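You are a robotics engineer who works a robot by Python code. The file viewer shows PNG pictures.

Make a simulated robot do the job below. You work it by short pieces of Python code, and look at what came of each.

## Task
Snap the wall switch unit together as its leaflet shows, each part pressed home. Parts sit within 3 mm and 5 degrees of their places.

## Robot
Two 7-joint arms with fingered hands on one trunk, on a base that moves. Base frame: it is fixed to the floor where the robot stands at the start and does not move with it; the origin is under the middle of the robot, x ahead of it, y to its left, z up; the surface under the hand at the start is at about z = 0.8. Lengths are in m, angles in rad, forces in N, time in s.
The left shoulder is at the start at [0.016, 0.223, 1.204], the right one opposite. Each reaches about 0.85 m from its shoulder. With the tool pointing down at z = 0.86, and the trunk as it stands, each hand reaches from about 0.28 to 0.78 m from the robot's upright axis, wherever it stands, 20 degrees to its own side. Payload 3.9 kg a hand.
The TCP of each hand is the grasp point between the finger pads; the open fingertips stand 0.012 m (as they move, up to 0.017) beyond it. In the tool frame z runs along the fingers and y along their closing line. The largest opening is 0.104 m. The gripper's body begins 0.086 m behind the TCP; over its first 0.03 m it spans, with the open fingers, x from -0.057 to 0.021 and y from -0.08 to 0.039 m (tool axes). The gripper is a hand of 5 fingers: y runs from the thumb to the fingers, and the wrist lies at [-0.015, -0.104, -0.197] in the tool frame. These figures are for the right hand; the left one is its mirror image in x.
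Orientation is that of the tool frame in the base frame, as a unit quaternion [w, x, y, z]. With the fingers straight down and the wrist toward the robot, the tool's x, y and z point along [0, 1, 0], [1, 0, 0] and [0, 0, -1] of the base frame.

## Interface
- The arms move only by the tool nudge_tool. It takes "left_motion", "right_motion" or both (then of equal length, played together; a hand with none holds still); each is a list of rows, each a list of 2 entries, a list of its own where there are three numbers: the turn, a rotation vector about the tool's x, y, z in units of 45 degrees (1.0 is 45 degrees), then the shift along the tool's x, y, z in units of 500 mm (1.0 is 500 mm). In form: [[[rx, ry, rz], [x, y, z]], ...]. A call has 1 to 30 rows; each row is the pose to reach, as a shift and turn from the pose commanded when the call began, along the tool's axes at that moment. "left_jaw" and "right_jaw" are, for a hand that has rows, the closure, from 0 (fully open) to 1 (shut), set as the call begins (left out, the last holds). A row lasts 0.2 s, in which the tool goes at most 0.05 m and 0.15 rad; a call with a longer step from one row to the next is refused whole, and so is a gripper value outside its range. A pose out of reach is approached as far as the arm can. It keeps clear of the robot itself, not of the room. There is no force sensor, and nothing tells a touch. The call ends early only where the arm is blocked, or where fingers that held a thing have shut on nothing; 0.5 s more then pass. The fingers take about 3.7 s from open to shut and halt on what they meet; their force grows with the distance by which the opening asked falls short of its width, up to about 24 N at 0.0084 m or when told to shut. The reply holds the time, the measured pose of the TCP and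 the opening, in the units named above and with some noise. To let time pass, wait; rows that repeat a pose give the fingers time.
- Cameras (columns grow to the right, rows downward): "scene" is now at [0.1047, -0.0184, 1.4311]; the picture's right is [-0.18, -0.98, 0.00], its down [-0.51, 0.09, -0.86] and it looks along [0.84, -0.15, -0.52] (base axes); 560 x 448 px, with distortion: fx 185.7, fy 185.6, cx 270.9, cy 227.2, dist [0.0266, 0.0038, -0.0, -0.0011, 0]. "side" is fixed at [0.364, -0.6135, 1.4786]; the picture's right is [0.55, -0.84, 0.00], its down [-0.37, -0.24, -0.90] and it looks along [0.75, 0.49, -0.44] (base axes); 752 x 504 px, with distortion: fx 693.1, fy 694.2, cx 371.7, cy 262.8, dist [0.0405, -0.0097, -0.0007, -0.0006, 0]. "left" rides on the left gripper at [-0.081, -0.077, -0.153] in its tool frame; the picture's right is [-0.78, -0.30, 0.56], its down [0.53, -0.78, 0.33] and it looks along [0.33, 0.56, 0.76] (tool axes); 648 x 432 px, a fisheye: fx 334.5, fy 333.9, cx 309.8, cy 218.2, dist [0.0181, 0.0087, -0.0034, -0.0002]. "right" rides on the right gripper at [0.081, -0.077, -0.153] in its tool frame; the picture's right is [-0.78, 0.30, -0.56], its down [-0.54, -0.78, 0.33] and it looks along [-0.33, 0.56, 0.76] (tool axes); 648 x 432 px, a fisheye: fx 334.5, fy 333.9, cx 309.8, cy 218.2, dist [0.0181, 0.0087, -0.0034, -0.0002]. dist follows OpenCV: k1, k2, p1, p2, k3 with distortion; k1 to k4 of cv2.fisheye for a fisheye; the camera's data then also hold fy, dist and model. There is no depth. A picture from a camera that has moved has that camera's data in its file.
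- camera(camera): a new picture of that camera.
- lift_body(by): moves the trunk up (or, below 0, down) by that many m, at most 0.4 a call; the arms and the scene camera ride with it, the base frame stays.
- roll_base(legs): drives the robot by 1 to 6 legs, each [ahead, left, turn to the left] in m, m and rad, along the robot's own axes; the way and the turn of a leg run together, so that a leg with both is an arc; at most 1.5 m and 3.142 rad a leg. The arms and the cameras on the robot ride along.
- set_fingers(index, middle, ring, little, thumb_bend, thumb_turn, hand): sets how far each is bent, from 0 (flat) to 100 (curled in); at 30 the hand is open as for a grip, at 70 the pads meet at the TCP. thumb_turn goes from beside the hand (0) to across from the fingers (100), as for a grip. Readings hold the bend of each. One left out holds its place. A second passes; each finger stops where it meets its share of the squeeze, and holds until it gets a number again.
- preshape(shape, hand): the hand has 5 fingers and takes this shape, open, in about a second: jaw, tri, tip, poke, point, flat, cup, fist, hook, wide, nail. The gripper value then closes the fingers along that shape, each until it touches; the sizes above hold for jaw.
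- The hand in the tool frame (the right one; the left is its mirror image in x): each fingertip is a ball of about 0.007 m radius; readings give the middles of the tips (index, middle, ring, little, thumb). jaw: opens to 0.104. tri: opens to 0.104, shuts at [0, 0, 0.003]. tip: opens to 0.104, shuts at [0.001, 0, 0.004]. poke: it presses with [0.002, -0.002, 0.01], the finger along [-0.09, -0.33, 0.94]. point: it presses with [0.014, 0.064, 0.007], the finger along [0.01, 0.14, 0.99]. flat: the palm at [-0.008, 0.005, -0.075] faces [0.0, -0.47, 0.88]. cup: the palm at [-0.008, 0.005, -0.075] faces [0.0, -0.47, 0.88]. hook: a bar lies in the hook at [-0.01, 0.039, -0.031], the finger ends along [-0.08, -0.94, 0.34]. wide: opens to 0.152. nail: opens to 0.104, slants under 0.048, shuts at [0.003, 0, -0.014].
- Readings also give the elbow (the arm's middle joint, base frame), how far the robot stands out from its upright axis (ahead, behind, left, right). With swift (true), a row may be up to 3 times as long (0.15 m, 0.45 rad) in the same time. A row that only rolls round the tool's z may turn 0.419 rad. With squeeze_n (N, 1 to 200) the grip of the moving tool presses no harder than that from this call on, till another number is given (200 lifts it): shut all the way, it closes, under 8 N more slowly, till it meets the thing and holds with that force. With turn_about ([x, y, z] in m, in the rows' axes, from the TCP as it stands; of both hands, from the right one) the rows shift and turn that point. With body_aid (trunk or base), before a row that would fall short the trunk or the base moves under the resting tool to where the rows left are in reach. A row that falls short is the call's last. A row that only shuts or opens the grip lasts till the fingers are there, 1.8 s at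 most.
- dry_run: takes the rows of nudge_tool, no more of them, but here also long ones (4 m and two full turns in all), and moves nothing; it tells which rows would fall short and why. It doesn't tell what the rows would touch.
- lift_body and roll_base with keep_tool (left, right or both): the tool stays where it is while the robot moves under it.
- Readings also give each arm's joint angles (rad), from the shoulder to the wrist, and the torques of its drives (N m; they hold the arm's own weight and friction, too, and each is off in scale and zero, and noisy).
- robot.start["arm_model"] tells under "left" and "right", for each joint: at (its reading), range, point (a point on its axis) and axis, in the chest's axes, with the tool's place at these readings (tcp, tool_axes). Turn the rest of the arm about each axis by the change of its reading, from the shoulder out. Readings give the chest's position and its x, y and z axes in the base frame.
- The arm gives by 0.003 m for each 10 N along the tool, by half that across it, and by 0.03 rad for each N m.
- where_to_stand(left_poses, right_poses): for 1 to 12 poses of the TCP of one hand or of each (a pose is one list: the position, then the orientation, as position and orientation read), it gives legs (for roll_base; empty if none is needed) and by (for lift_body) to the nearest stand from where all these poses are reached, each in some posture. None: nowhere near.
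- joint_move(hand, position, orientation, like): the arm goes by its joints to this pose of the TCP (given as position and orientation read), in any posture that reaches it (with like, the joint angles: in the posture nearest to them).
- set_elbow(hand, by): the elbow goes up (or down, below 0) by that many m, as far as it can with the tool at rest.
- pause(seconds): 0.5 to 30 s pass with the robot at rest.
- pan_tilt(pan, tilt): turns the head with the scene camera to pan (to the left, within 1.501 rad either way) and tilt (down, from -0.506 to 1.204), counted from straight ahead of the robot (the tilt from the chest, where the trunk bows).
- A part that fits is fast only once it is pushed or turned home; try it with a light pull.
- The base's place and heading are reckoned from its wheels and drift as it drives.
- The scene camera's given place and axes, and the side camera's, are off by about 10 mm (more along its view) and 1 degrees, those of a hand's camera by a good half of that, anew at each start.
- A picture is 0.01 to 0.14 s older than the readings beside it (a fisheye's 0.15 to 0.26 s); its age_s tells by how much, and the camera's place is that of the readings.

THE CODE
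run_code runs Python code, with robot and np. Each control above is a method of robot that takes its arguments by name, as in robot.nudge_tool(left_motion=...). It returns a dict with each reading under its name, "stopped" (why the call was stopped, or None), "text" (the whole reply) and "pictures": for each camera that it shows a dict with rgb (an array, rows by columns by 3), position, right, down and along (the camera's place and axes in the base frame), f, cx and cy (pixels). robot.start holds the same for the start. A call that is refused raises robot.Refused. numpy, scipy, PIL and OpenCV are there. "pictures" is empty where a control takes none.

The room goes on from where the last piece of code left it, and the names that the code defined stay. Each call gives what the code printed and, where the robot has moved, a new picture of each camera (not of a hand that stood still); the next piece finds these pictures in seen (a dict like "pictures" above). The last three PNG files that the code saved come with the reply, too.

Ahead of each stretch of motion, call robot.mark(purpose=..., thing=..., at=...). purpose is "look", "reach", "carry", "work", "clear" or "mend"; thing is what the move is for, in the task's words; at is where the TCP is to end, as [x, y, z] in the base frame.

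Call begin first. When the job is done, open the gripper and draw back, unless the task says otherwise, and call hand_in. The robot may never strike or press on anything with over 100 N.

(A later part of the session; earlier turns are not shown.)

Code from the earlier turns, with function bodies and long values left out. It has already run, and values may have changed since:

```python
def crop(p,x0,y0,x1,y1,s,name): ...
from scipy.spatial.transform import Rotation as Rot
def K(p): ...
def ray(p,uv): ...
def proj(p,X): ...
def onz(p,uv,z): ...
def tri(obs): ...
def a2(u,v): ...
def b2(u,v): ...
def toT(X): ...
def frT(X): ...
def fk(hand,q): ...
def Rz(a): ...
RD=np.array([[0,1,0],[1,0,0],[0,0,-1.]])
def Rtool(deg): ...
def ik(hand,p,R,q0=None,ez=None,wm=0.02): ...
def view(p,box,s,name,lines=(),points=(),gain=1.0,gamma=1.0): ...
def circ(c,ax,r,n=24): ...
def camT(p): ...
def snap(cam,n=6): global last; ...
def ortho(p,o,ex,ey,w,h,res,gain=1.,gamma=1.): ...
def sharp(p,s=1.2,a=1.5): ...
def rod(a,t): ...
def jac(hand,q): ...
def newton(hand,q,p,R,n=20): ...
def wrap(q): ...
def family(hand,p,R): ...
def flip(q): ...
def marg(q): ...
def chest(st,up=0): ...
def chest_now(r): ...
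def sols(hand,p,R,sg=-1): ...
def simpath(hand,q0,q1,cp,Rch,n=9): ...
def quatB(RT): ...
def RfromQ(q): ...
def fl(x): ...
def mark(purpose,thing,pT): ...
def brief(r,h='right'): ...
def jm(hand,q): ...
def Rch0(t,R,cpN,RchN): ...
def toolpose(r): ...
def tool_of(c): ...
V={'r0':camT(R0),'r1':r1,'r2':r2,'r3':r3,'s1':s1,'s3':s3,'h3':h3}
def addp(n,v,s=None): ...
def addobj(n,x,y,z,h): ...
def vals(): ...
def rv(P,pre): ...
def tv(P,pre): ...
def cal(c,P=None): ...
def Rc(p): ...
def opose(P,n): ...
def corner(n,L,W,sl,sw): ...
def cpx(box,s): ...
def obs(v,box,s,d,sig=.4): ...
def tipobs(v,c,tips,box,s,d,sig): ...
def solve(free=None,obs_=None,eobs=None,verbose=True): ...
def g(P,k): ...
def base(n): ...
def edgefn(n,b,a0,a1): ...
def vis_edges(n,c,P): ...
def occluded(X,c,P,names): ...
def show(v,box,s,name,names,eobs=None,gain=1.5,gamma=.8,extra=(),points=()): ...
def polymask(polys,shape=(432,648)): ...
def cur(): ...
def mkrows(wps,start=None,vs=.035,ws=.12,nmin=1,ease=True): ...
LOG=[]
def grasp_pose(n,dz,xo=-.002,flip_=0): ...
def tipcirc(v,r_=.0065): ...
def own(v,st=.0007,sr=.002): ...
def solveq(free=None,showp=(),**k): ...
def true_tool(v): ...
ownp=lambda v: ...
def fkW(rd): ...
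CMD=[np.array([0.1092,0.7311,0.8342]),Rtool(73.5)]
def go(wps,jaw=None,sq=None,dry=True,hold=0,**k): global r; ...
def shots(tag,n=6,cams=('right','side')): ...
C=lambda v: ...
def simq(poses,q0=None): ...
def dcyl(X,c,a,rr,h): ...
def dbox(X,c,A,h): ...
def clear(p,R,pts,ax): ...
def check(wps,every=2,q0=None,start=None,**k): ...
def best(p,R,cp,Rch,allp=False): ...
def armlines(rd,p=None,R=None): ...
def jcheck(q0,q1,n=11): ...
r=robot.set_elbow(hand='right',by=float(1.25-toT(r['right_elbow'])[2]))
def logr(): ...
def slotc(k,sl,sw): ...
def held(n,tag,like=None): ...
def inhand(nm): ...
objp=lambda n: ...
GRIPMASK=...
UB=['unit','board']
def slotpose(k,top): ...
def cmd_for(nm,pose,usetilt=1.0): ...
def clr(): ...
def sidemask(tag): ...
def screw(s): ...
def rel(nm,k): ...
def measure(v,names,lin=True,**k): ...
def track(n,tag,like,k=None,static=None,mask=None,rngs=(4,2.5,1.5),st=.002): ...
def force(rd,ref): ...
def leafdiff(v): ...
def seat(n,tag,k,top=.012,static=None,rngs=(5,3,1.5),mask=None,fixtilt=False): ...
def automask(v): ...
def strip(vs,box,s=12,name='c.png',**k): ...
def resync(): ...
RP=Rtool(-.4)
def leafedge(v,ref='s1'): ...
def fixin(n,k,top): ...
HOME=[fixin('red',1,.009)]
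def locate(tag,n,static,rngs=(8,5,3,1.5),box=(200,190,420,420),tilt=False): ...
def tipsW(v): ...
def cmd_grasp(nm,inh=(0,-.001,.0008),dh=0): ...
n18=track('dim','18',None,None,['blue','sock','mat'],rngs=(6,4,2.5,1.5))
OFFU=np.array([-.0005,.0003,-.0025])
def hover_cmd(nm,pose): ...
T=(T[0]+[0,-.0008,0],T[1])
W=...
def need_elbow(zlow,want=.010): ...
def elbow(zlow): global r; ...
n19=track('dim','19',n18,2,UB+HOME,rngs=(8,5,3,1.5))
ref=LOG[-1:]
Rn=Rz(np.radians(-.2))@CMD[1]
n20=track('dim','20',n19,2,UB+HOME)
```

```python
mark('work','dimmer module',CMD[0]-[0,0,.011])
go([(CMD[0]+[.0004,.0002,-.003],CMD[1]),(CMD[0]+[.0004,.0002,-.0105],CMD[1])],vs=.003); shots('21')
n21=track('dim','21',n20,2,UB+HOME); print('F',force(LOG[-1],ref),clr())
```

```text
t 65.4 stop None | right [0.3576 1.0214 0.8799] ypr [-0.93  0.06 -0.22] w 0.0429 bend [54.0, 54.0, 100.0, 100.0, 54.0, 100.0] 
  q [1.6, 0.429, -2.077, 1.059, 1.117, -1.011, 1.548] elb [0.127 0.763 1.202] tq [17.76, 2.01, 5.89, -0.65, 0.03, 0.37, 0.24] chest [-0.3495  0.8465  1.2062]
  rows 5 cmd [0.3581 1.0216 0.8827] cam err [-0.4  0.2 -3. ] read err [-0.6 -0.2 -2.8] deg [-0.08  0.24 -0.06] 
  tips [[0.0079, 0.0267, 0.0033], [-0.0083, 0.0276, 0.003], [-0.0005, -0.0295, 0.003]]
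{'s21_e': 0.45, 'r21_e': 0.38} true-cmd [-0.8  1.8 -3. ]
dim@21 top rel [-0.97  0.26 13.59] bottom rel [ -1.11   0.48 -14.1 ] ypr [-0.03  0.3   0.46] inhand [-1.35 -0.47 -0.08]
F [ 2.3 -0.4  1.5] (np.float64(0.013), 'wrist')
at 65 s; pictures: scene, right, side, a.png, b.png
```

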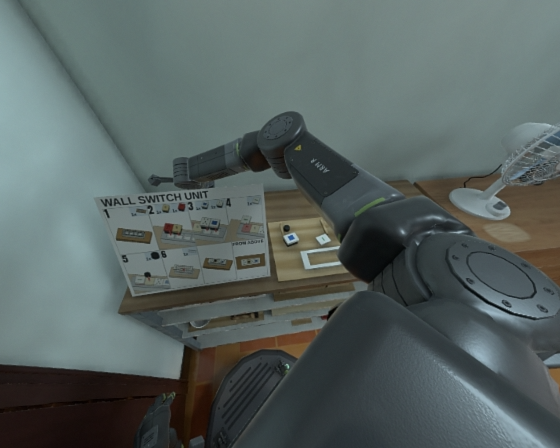

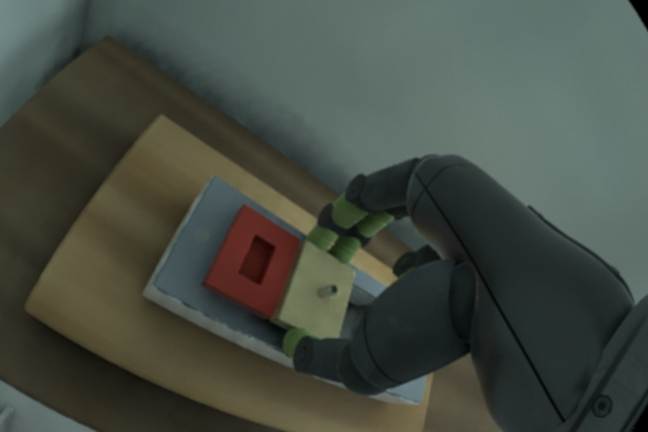

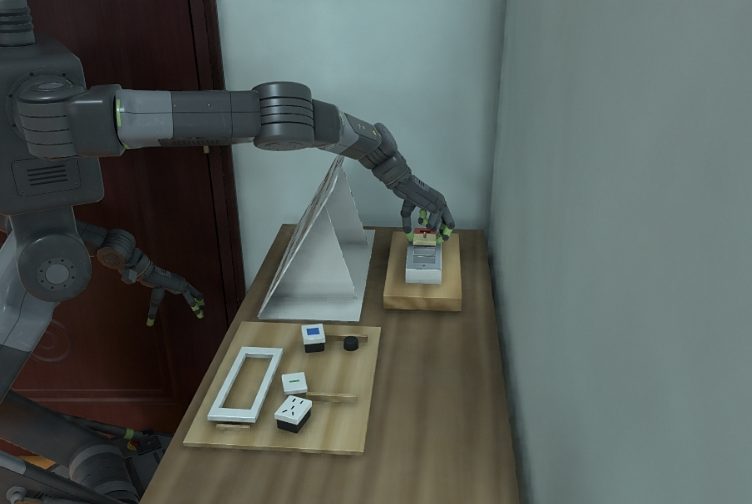

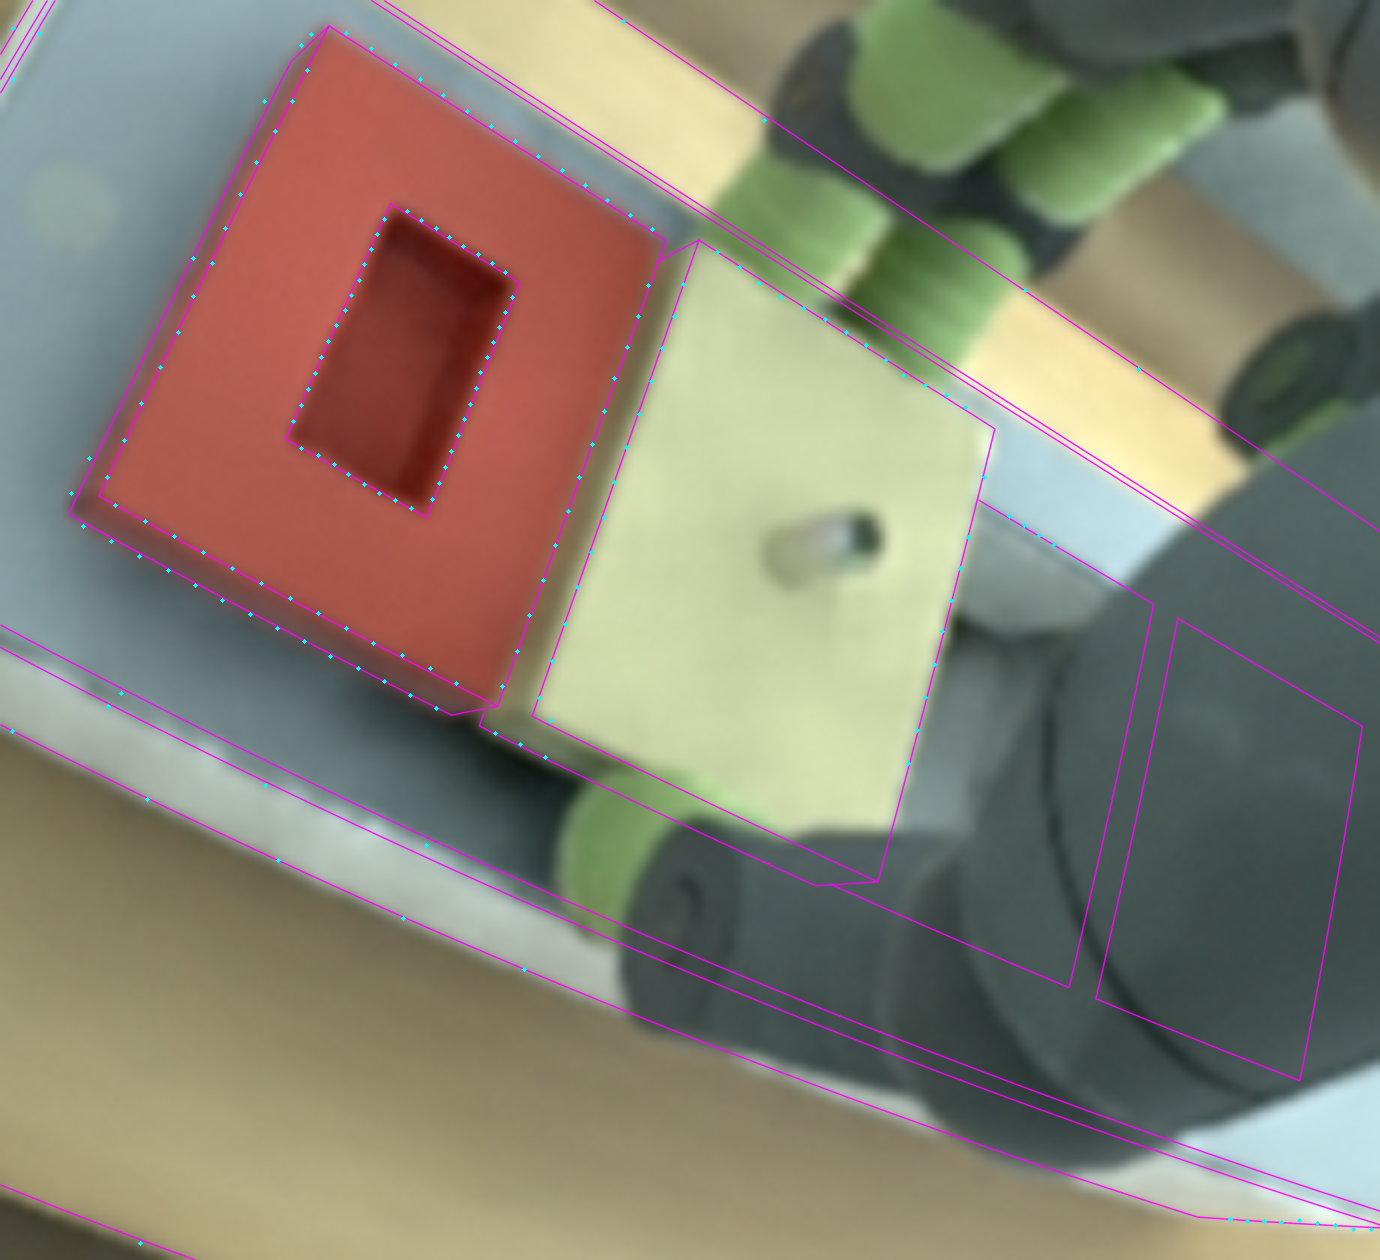

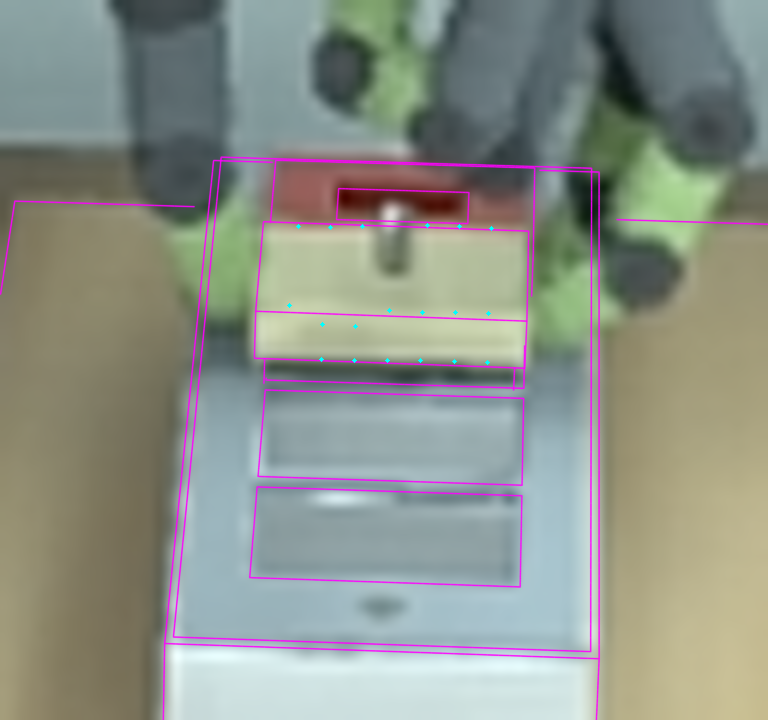

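```python
def release_and_poise(k,jaw=.80,z=.8985):
    go([tuple(CMD)],jaw=.48)
    PP=slotpose(k,0)[0]
    go([([PP[0]+.0008,PP[1]-.0012,z],RP)],nmin=2)
    go([tuple(CMD)],jaw=jaw)
release_and_poise(2); shots('22'); ref=LOG[-2:]
n22=seat('dim','22',2,.011,UB+HOME,rngs=(7,5,3,1.5))
go([(np.r_[CMD[0][:2],.879],RP)],vs=.004); shots('23')
print('F',force(LOG[-1],ref))
n23=seat('dim','23',2,.009,UB+HOME,rngs=(7,5,3,1.5))
strip(['s22','s23'],(404,222,446,256),16)
def prof(vs,y0,y1,x0=419,x1=430):
    for v in vs: print(v,V[v]['rgb'][y0:y1,x0:x1,1].mean(1).round())
prof(['s22','s23'],241,251)
```

```text
t 67.0 stop None | right [0.3573 1.0222 0.8794] ypr [-0.93  0.06 -0.22] w 0.053 bend [50.0, 50.0, 96.0, 98.0, 50.0, 100.0] 
  q [1.6, 0.429, -2.077, 1.063, 1.117, -1.012, 1.548] elb [0.127 0.763 1.202] tq [18.57, 3.01, 5.95, -2.22, -0.53, 0.3, 0.18] chest [-0.3501  0.8467  1.2062]
  rows 1 cmd [0.3581 1.0216 0.8827] cam err [-1.4 -0.4 -2.2] read err [-0.8  0.6 -3.3] deg [-0.06  0.25 -0.16] 
  tips [[0.0086, 0.034, 0.0038], [-0.0079, 0.0335, 0.0037], [-0.0004, -0.035, 0.0026]]
t 67.8 stop None | right [0.358  1.0209 0.896 ] ypr [-0.46  0.06 -0.22] w 0.0532 bend [50.0, 50.0, 95.0, 96.0, 50.0, 100.0] 
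  q [1.627, 0.447, -2.063, 1.087, 1.126, -1.031, 1.525] elb [0.13  0.757 1.205] tq [17.74, 2.57, 6.31, -2.2, -0.52, 0.31, 0.18] chest [-0.3501  0.8466  1.2062]
  rows 2 cmd [0.3586 1.0206 0.8985] cam err [-0.4  1.3 -2.9] read err [-0.6  0.4 -2.5] deg [-0.23  0.07 -0.09] 
  tips [[0.0086, 0.034, 0.0038], [-0.0079, 0.0335, 0.0037], [-0.0004, -0.035, 0.0026]]
t 69.4 stop None | right [0.358  1.0211 0.8955] ypr [-0.46  0.06 -0.22] w 0.0194 bend [61.0, 62.0, 95.0, 96.0, 62.0, 100.0] 
  q [1.627, 0.447, -2.063, 1.086, 1.126, -1.03, 1.525] elb [0.13  0.757 1.205] tq [18.46, 2.52, 6.12, -2.18, -0.5, 0.32, 0.18] chest [-0.3501  0.8467  1.2062]
  rows 1 cmd [0.3586 1.0206 0.8985] cam err [-0.4  1.3 -3.3] read err [-0.6  0.5 -3. ] deg [-0.22  0.1  -0.12] 
  tips [[0.0097, 0.0165, 0.0058], [-0.0094, 0.0164, 0.0035], [0.0002, -0.018, 0.0032]]
{'r22_e': 0.34, 's22_e': 0.45} true-cmd [-1.4  2.3 -3. ]
dim@22 top rel [-0.68  0.45 12.12] bottom rel [ -0.81   0.68 -15.57] ypr [0.6  0.27 0.47] inhand [-0.69 -0.03 17.18]
t 71.2 stop None | right [0.3589 1.0205 0.8888] ypr [-0.59  0.03  0.36] w 0.0235 bend [63.0, 63.0, 95.0, 96.0, 60.0, 100.0] 
  q [1.6, 0.442, -2.053, 1.059, 1.119, -1.012, 1.52] elb [0.127 0.757 1.2  ] tq [6.97, 2.38, 1.54, -0.45, 0.46, 0.24, 0.1] chest [-0.3544  0.846   1.2057]
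  rows 7 cmd [0.3586 1.0206 0.879 ] cam err [-0.   0.9 10.3] read err [ 0.3 -0.1  9.8] deg [ 0.19  0.09 -0.1 ] 
  tips [[0.0091, 0.0173, 0.0028], [-0.0094, 0.0164, 0.0035], [-0.0014, -0.0177, 0.0022]]
F [-3.3 -1.4 19.2]
{'r23_e': 0.42, 's23_e': 0.34} true-cmd [-1.3  2.   9.4]
dim@23 top rel [-0.38  0.77 11.02] bottom rel [ -0.74   0.63 -16.66] ypr [ 0.55  0.73 -0.28] inhand [-0.13  0.14 11.23]
s22 [144. 145. 142. 141. 129.  66.  94. 105. 130. 121.]
s23 [115. 155. 142. 140. 141.  99.  89. 101. 128. 122.]
at 71 s; pictures: scene, right, side, a.png, b.png, c.png
```

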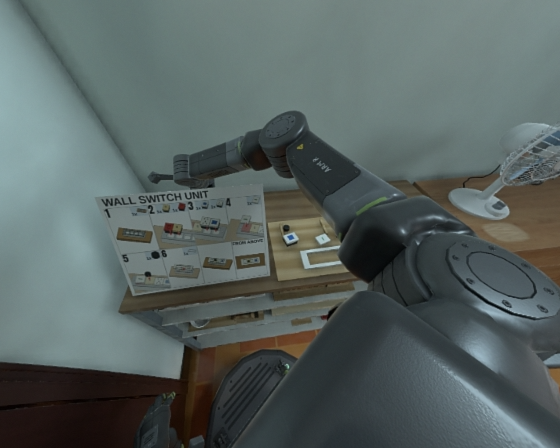

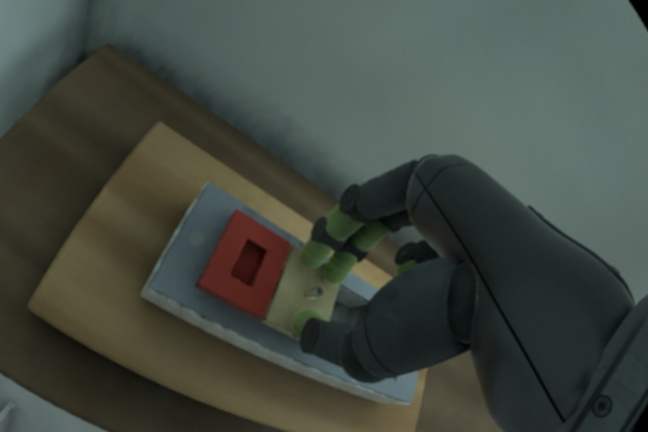

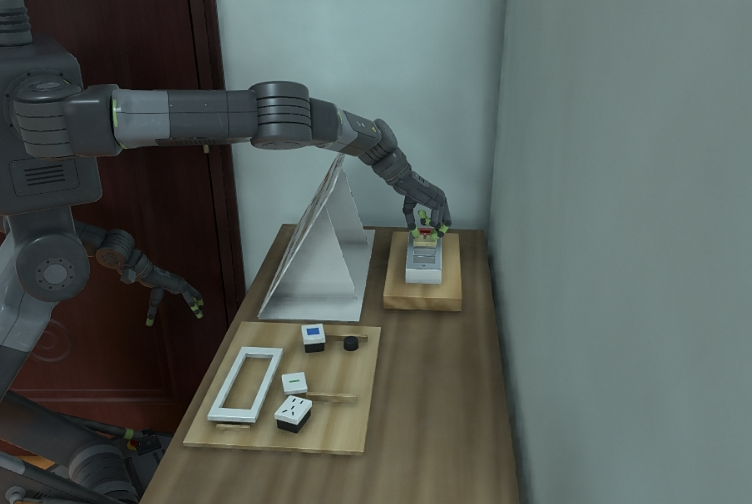

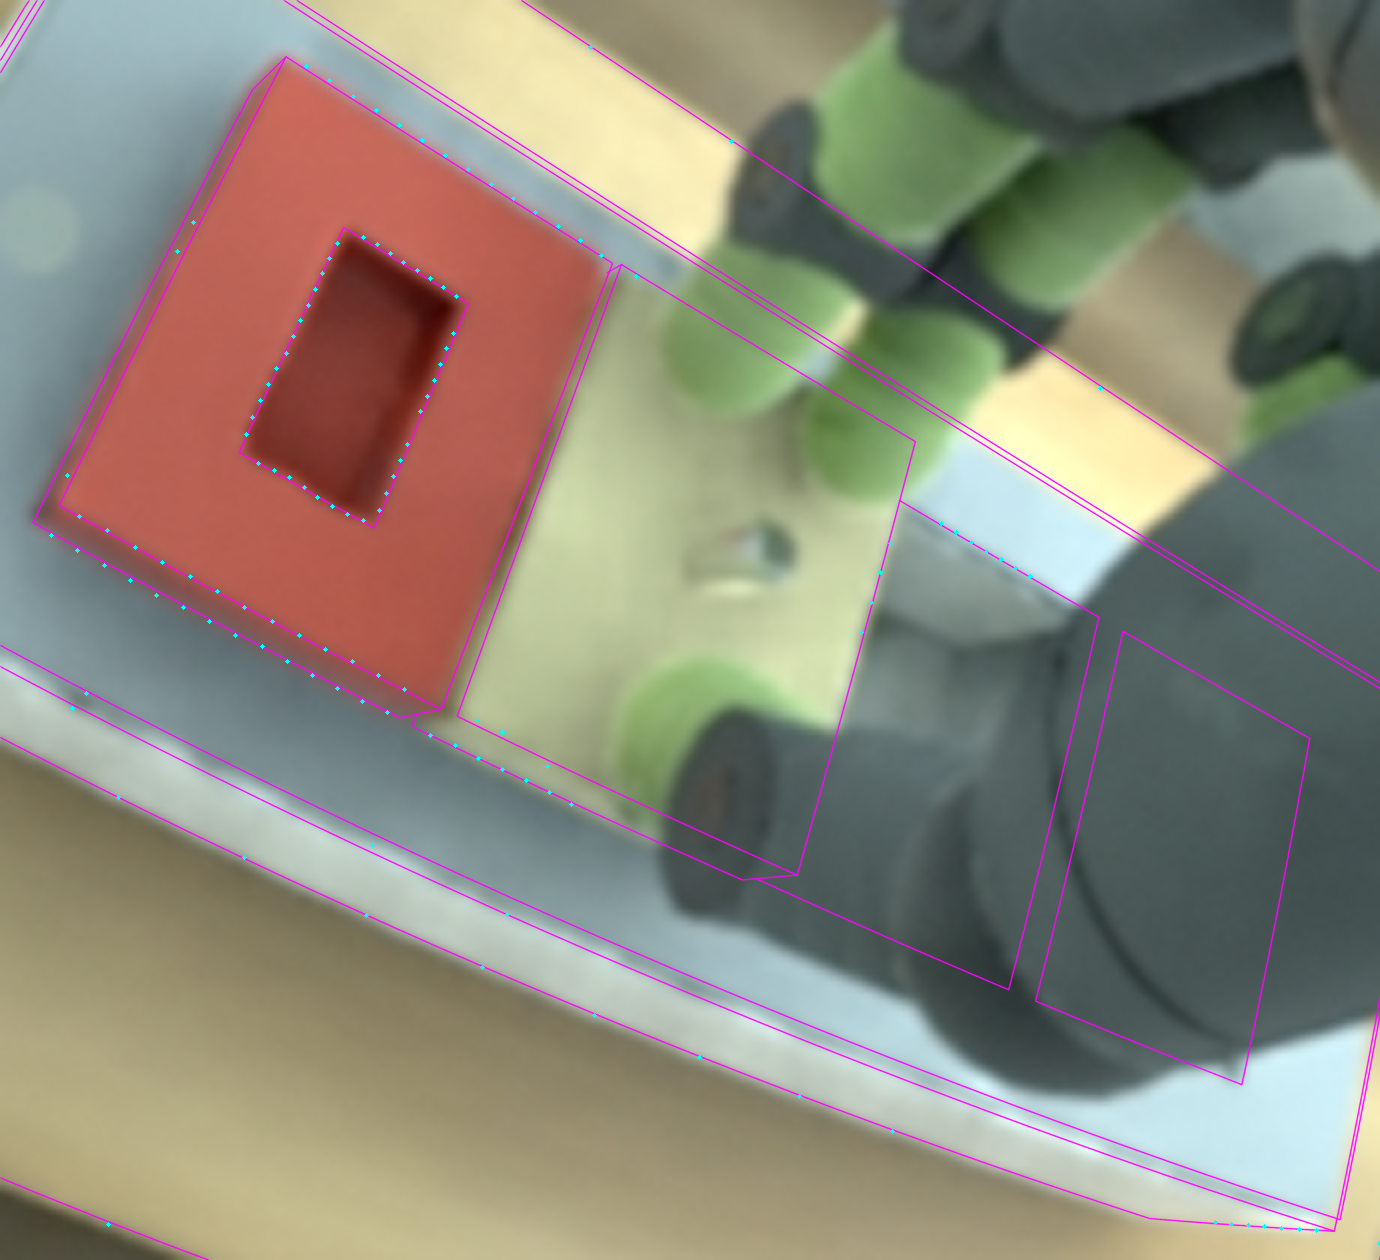

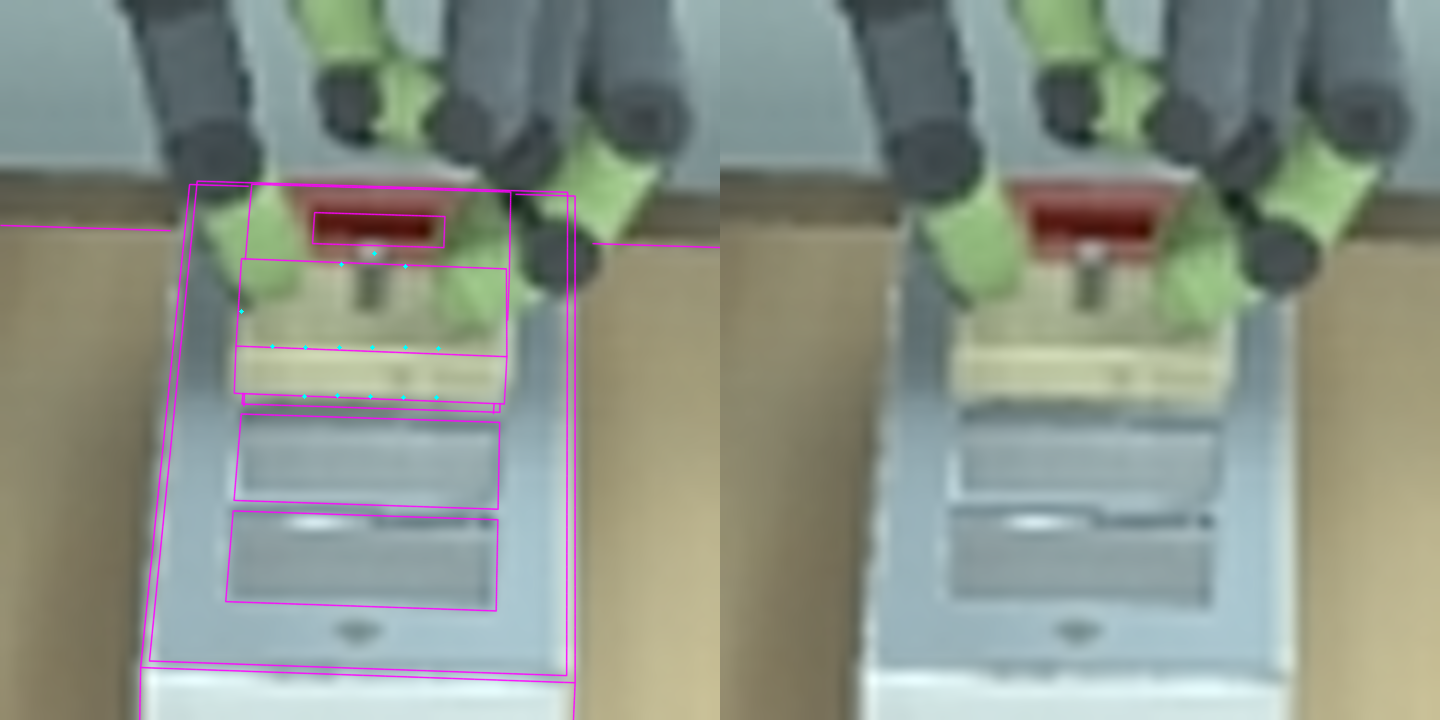

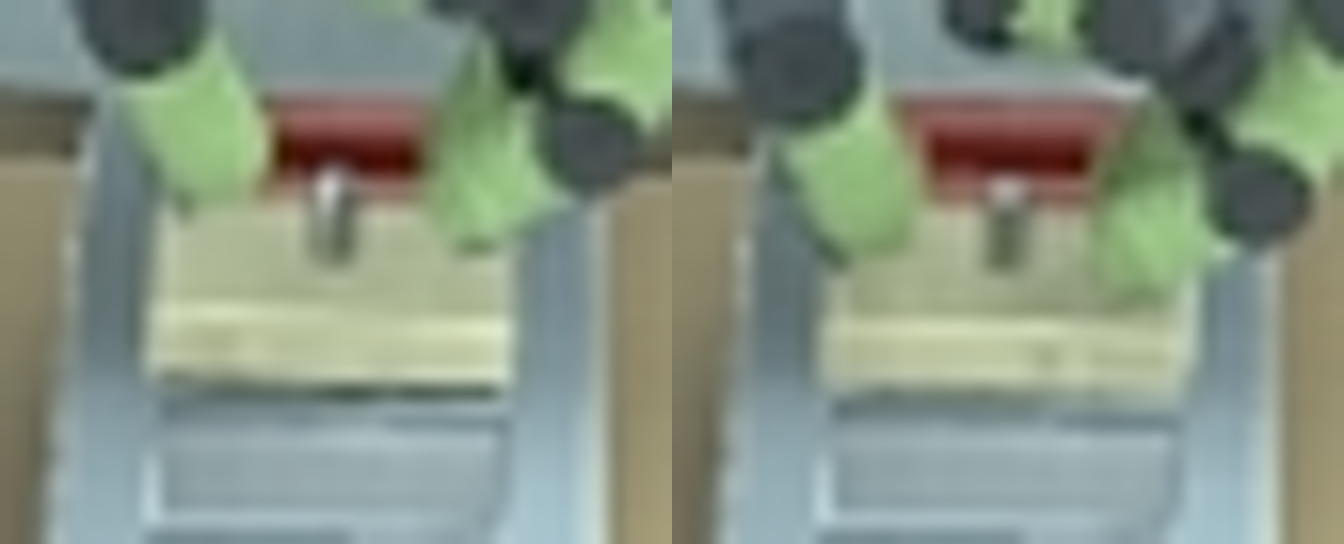

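```python
def pullcheck(k,zg=.8825,up=.0055,zup=.895,jaw=.49,sq=7):
    xy=slotpose(k,0)[0][:2]+[.0015,-.0012]
    go([(np.r_[xy,zup],RP)],nmin=2)
    go([tuple(CMD)],jaw=jaw)
    rf=LOG[-2:]
    go([(np.r_[xy,zg],RP)],nmin=3)
    go([tuple(CMD)],jaw=1.0,sq=sq)
    go([(CMD[0]+[0,0,up],RP)],nmin=3); print('F',force(LOG[-1],rf),force(LOG[-2],rf),force(LOG[-3],rf))
pullcheck(2); shots('24')
n24=seat('dim','24',2,.010,UB+HOME,rngs=(7,5,3,1.5),mask=GRIPMASK); prof(['s22','s23','s24'],241,251)
```

```text
t 72.2 stop None | right [0.3584 1.0199 0.8926] ypr [-0.57  0.06 -0.22] w 0.0209 bend [61.0, 62.0, 95.0, 96.0, 62.0, 100.0] 
  q [1.613, 0.45, -2.049, 1.082, 1.112, -1.03, 1.524] elb [0.127 0.754 1.204] tq [18.4, 2.29, 5.91, -2.02, -0.61, 0.29, 0.22] chest [-0.3512  0.8469  1.2067]
  rows 2 cmd [0.3593 1.0206 0.895 ] cam err [-0.4 -0.8 -3.2] read err [-0.9 -0.6 -2.4] deg [-0.2   0.16 -0.08] 
  tips [[0.0086, 0.019, 0.0039], [-0.0094, 0.0164, 0.0035], [-0.0001, -0.02, 0.0035]]
t 73.1 stop None | right [0.3587 1.02   0.8928] ypr [-0.57  0.06 -0.22] w 0.0519 bend [50.0, 50.0, 95.0, 96.0, 50.0, 100.0] 
  q [1.613, 0.45, -2.049, 1.082, 1.112, -1.03, 1.524] elb [0.127 0.754 1.204] tq [18.45, 2.95, 6.09, -2.11, -0.5, 0.32, 0.18] chest [-0.3511  0.847   1.2068]
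  rows 1 cmd [0.3593 1.0206 0.895 ] cam err [-0.1 -0.9 -3. ] read err [-0.5 -0.6 -2.2] deg [-0.22  0.14 -0.08] 
  tips [[0.0086, 0.033, 0.0039], [-0.0092, 0.034, 0.0047], [0.0005, -0.0348, 0.0036]]
t 74.1 stop None | right [0.359  1.0205 0.8802] ypr [-0.57  0.06 -0.22] w 0.0517 bend [50.0, 50.0, 95.0, 96.0, 50.0, 100.0] 
  q [1.602, 0.436, -2.079, 1.065, 1.119, -1.002, 1.538] elb [0.13  0.758 1.199] tq [18.05, 2.16, 6.14, -2.31, -0.5, 0.37, 0.15] chest [-0.3516  0.8469  1.2053]
  rows 3 cmd [0.3593 1.0206 0.8825] cam err [-1.   0.3 -2.9] read err [-0.2 -0.1 -2.3] deg [-0.18  0.11 -0.19] 
  tips [[0.0086, 0.033, 0.0039], [-0.0092, 0.034, 0.0047], [0.0005, -0.0348, 0.0036]]
t 75.5 stop None | right [0.3588 1.0205 0.8799] ypr [-0.57  0.06 -0.22] w 0.0433 bend [54.0, 54.0, 99.0, 100.0, 53.0, 100.0] 
  q [1.602, 0.436, -2.079, 1.065, 1.119, -1.002, 1.538] elb [0.13  0.758 1.199] tq [19.1, 2.96, 6.12, -2.59, -0.63, 0.3, 0.18] chest [-0.3516  0.8469  1.2053]
  rows 1 cmd [0.3593 1.0206 0.8825] cam err [-1.1  0.3 -3.2] read err [-0.5 -0.1 -2.6] deg [-0.2   0.14 -0.17] 
  tips [[0.0097, 0.0277, 0.004], [-0.0092, 0.0277, 0.0047], [0.0005, -0.0307, 0.0033]]
t 76.6 stop None | right [0.3592 1.018  0.8868] ypr [-0.57  0.08 -0.33] w 0.0339 bend [58.0, 57.0, 100.0, 100.0, 57.0, 100.0] 
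  q [1.614, 0.445, -2.073, 1.077, 1.122, -1.012, 1.532] elb [0.128 0.755 1.202] tq [16.83, 3.25, 5.3, -1.71, -0.41, 0.15, 0.19] chest [-0.3521  0.8468  1.2053]
  rows 3 cmd [0.3593 1.0206 0.888 ] cam err [-0.8 -0.2 -2.2] read err [-0.1 -2.5 -1.2] deg [-0.16  0.02 -0.15] 
  tips [[0.0074, 0.0225, 0.0038], [-0.0083, 0.0237, 0.0042], [0.0006, -0.0231, 0.0028]]
F [-0.1  0.6  2.3] [-0.5  0.2 -0.8] [-0.1 -0.4  0.4]
{'s24_e': 0.51, 'r24_e': 0.4} true-cmd [-1.6  0.3 -1.6]
dim@24 top rel [-0.82  0.64 10.87] bottom rel [ -1.76   0.78 -16.8 ] ypr [-1.93  1.97  0.2 ] inhand [ 1.48 -0.79  9.39]
s22 [144. 145. 142. 141. 129.  66.  94. 105. 130. 121.]
s23 [115. 155. 142. 140. 141.  99.  89. 101. 128. 122.]
s24 [130. 153. 146. 144. 144. 101.  92. 107. 135. 121.]
at 77 s; pictures: scene, right, side, a.png, b.png
```

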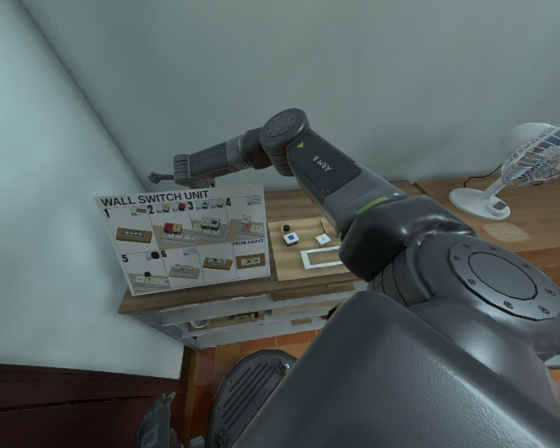

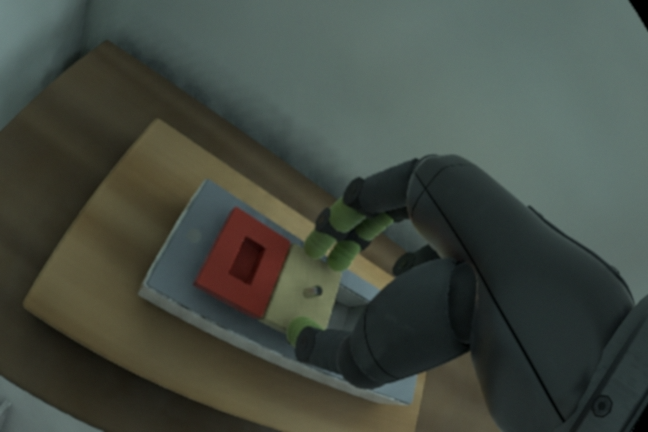

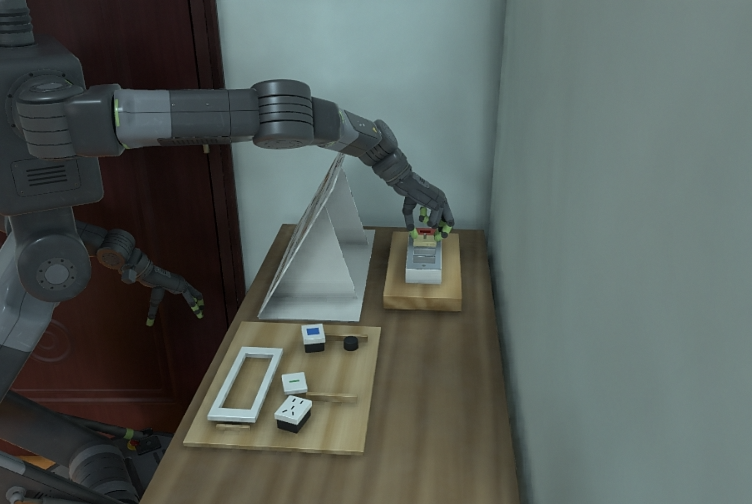

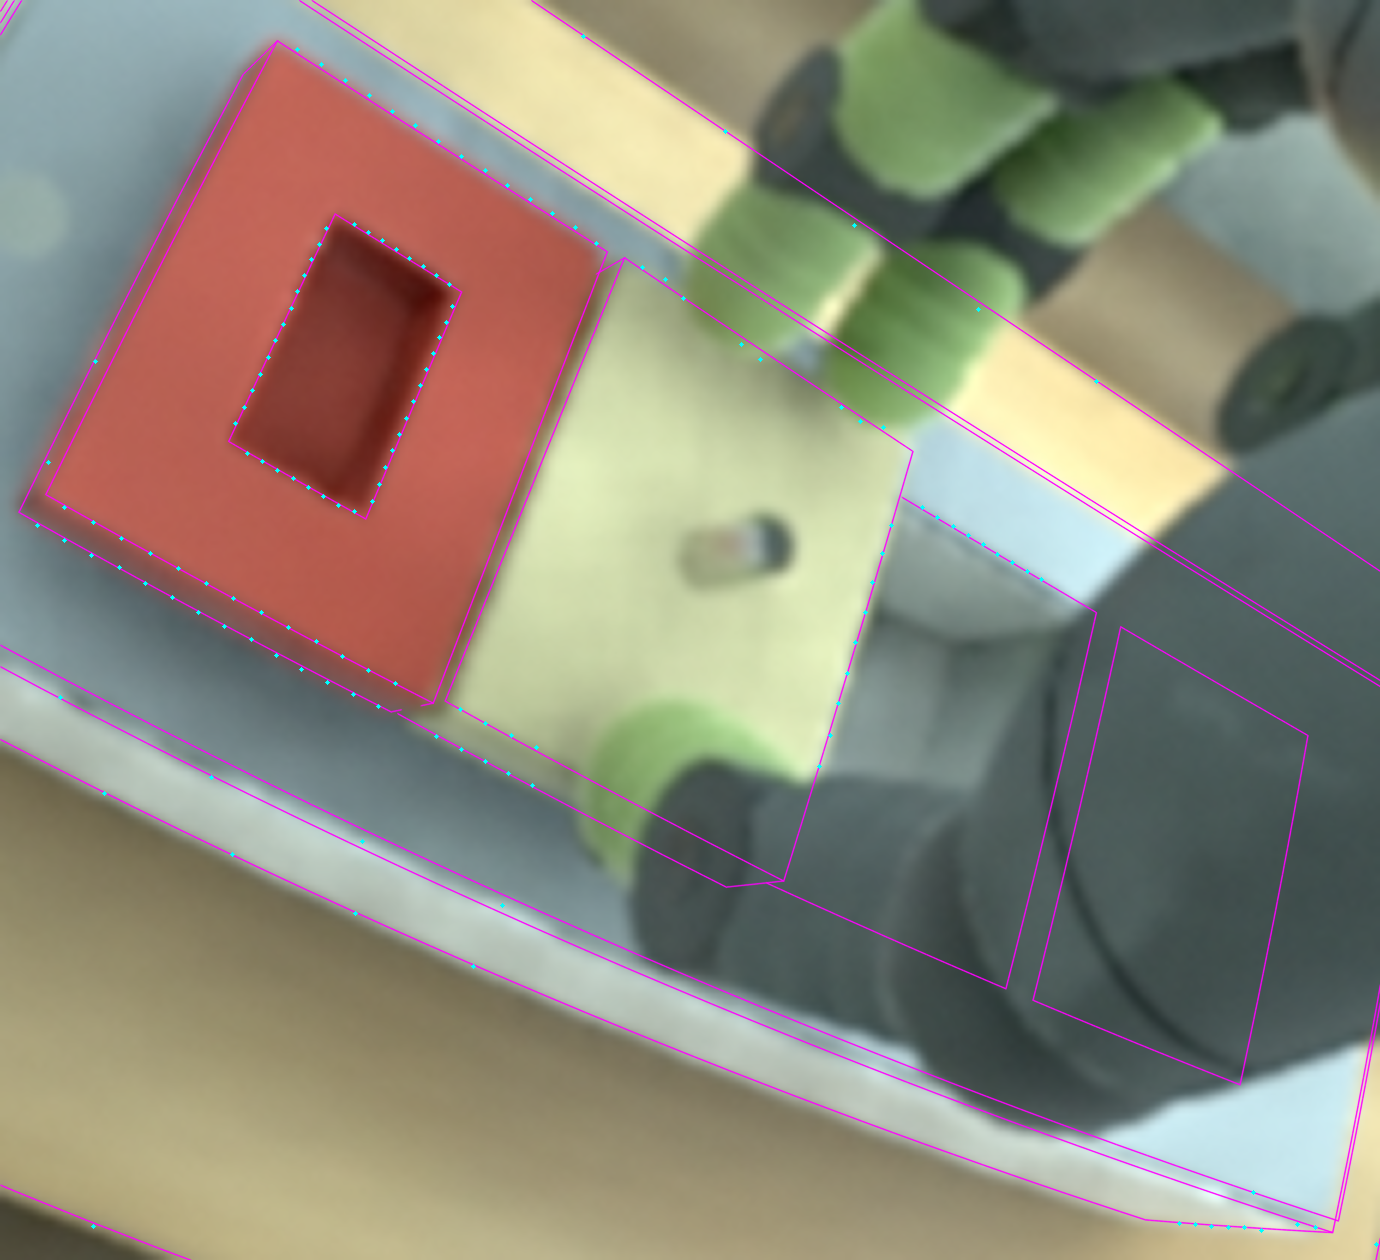

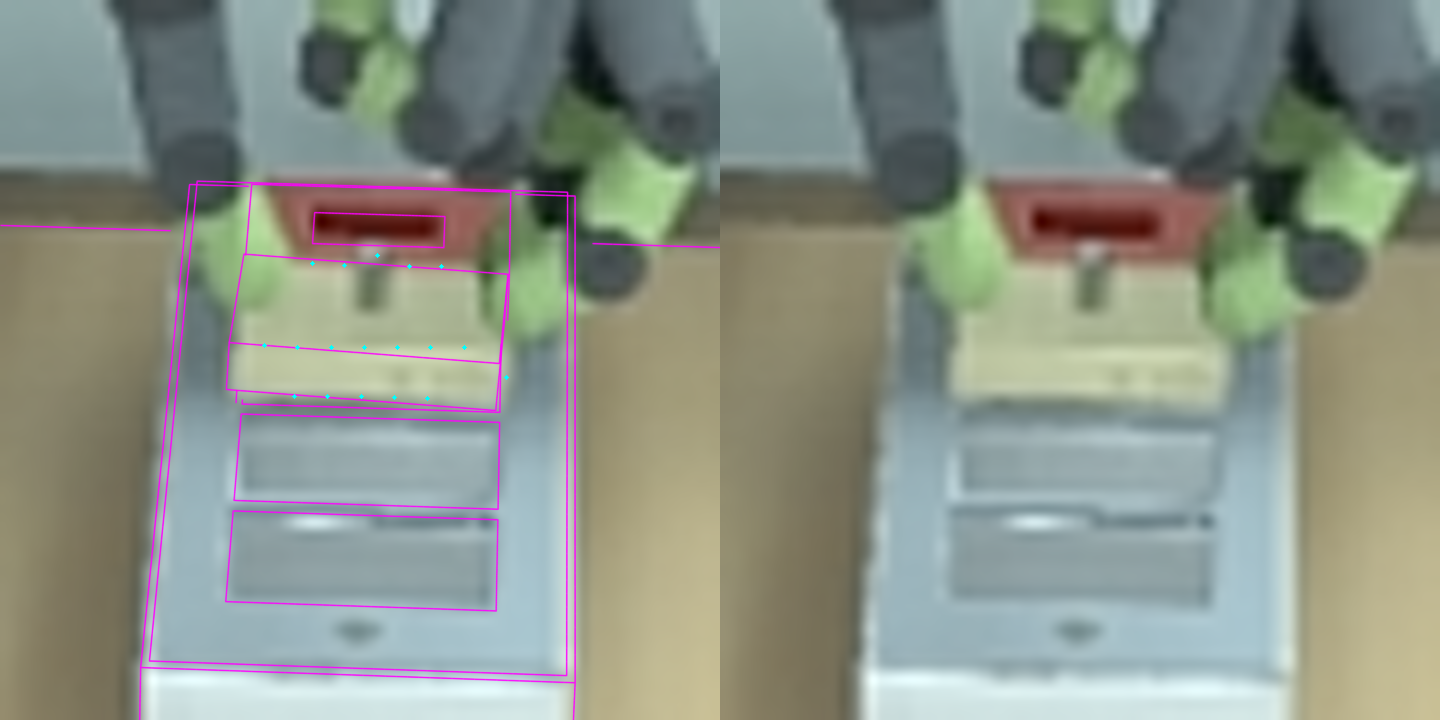

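```python
HOME.append(fixin('dim',2,.0103))
mark('clear','dimmer module',[.378,1.0,.935])
go([(CMD[0]+[0,0,.003],RP)],jaw=.40,hold=2)
W=[([.365,1.016,.915],RP),([.383,.95,.94],RP),([.375,.76,.94],Rtool(5)),([.24,.56,.915],Rtool(58)),grasp_pose('sock',.031,xo=0)]
check(W,vs=.045,ws=.14,every=2)
rows,_=mkrows(W+[grasp_pose('sock',0,xo=0)],start=CMD,vs=.045,ws=.14); print(robot.dry_run(right_motion=rows)['text'])
```

```text
t 77.7 stop None | right [0.3585 1.0178 0.8872] ypr [-0.46  0.03 -0.11] w 0.0607 bend [46.0, 46.0, 95.0, 96.0, 48.0, 100.0] 
  q [1.618, 0.447, -2.073, 1.084, 1.121, -1.016, 1.536] elb [0.128 0.755 1.202] tq [18.43, 2.24, 6.1, -2.31, -0.51, 0.32, 0.17] chest [-0.3516  0.8469  1.2053]
  rows 3 cmd [0.3593 1.0206 0.891 ] cam err [-0.2 -0.5 -3.4] read err [-0.8 -2.7 -3.8] deg [-0.23  0.1  -0.19] 
  tips [[0.0082, 0.0377, 0.0039], [-0.0085, 0.0378, 0.0051], [-0.0004, -0.0398, 0.0034]]
0 [0.365 1.016 0.914] 0 [ 1.66  0.46 -2.06  1.08  1.16 -1.03  1.48] m 0.51 elb [0.13 0.75 1.22] (np.float64(0.037), 'wrist') True
2 [0.383 0.936 0.94 ] 0 [ 1.75  0.69 -2.08  1.26  1.14 -1.02  1.42] m 0.48 elb [0.13 0.68 1.24] (np.float64(0.064), 'fore') True
4 [0.38  0.847 0.94 ] 1 [ 1.81  0.94 -2.13  1.46  1.07 -0.97  1.36] m 0.43 elb [0.12 0.59 1.24] (np.float64(0.061), 'wrist') True
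6 [0.375 0.757 0.94 ] 5 [ 1.88  1.2  -2.17  1.58  1.06 -0.88  1.16] m 0.39 elb [0.09 0.51 1.23] (np.float64(0.065), 'cam') True
8 [0.346 0.68  0.937] 19 [ 1.96  1.49 -2.19  1.66  1.19 -0.76  0.65] m 0.37 elb [0.03 0.44 1.21] (np.float64(0.061), 'cam') True
10 [0.308 0.631 0.93 ] 35 [ 2.    1.7  -2.17  1.69  1.49 -0.74  0.01] m 0.4 elb [-0.02  0.41  1.18] (np.float64(0.127), 'cam') True
12 [0.264 0.585 0.921] 51 [ 2.02  1.87 -2.13  1.66  1.78 -0.87 -0.59] m 0.43 elb [-0.07  0.38  1.16] (np.float64(0.178), 'hand') True
14 [0.207 0.53  0.896] 66 [ 2.04  2.04 -2.12  1.62  1.93 -1.07 -1.08] m 0.44 elb [-0.12  0.37  1.14] (np.float64(0.205), 'hand') True
16 [0.172 0.504 0.869] 72 [ 2.04  2.12 -2.16  1.59  1.96 -1.13 -1.29] m 0.41 elb [-0.14  0.37  1.13] (np.float64(0.228), 'hand') True
every row is in reach
right fingertips at the last pose, as now bent (base frame): [[1.016, -0.055, 0.831], [1.019, -0.072, 0.831], [0.977, -0.095, 0.891], [0.977, -0.107, 0.897], [0.94, -0.076, 0.832]]
at 78 s; pictures: scene, right, side
```

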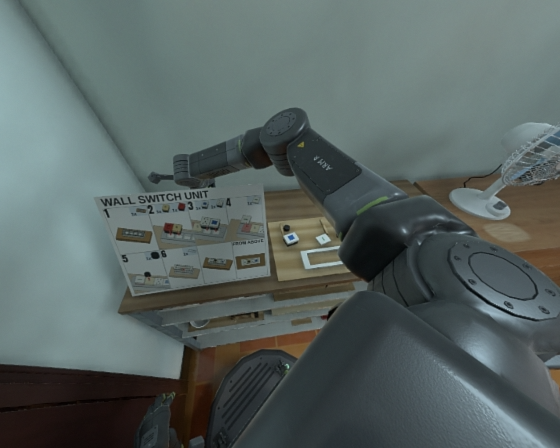

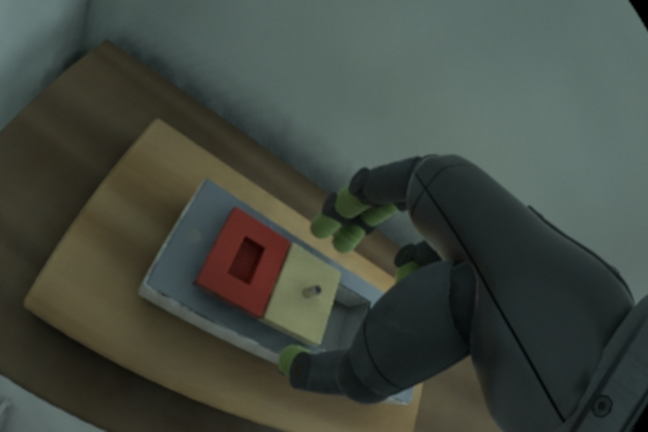

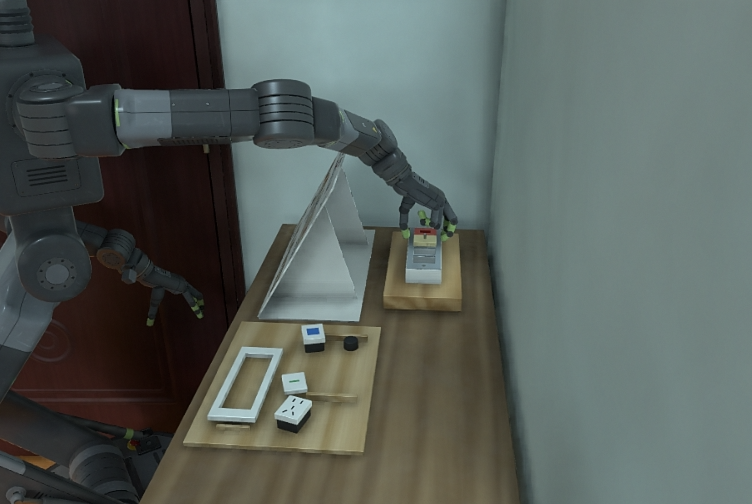

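```python
shots('25')
mark('reach','socket module',grasp_pose('sock',.001,xo=0)[0])
W[-1]=(W[-1][0]+[.002,.002,0],W[-1][1])
go(W,vs=.045,ws=.14); shots('26')
n26=locate('26','sock',['blue','fr','mat'])
view(V['r26'],(230,90,400,260),6,'c.png',gain=1.4);
```

```text
t 81.9 stop None | right [0.1715 0.5069 0.8638] ypr [71.98 -0.11  0.04] w 0.0607 bend [46.0, 46.0, 95.0, 96.0, 48.0, 100.0] 
  q [1.977, 2.096, -2.159, 1.597, 2.005, -1.082, -1.306] elb [-0.136  0.371  1.139] tq [-2.66, -3.43, 8.05, 1.05, 0.73, 0.45, 0.23] chest [-0.3523  0.8433  1.2061]
  rows 17 cmd [0.1736 0.5063 0.8687] cam err [-1.7 -0.7 -4.8] read err [-2.2  0.6 -4.9] deg [-0.12  0.06 -0.03] 
  tips [[0.0082, 0.0377, 0.0039], [-0.0085, 0.0378, 0.0051], [-0.0004, -0.0398, 0.0034]]
{'r26_e': 0.32} true-cmd [-1.8 -0.3 -4.4] sock@26 [0.1716 0.5045 0.8375] 71.99 was [0.1716 0.5043 0.8377] 72.02 inhand [-0.2 -1.5 26.9]
at 82 s; pictures: scene, right, side, a.png, b.png, c.png
```

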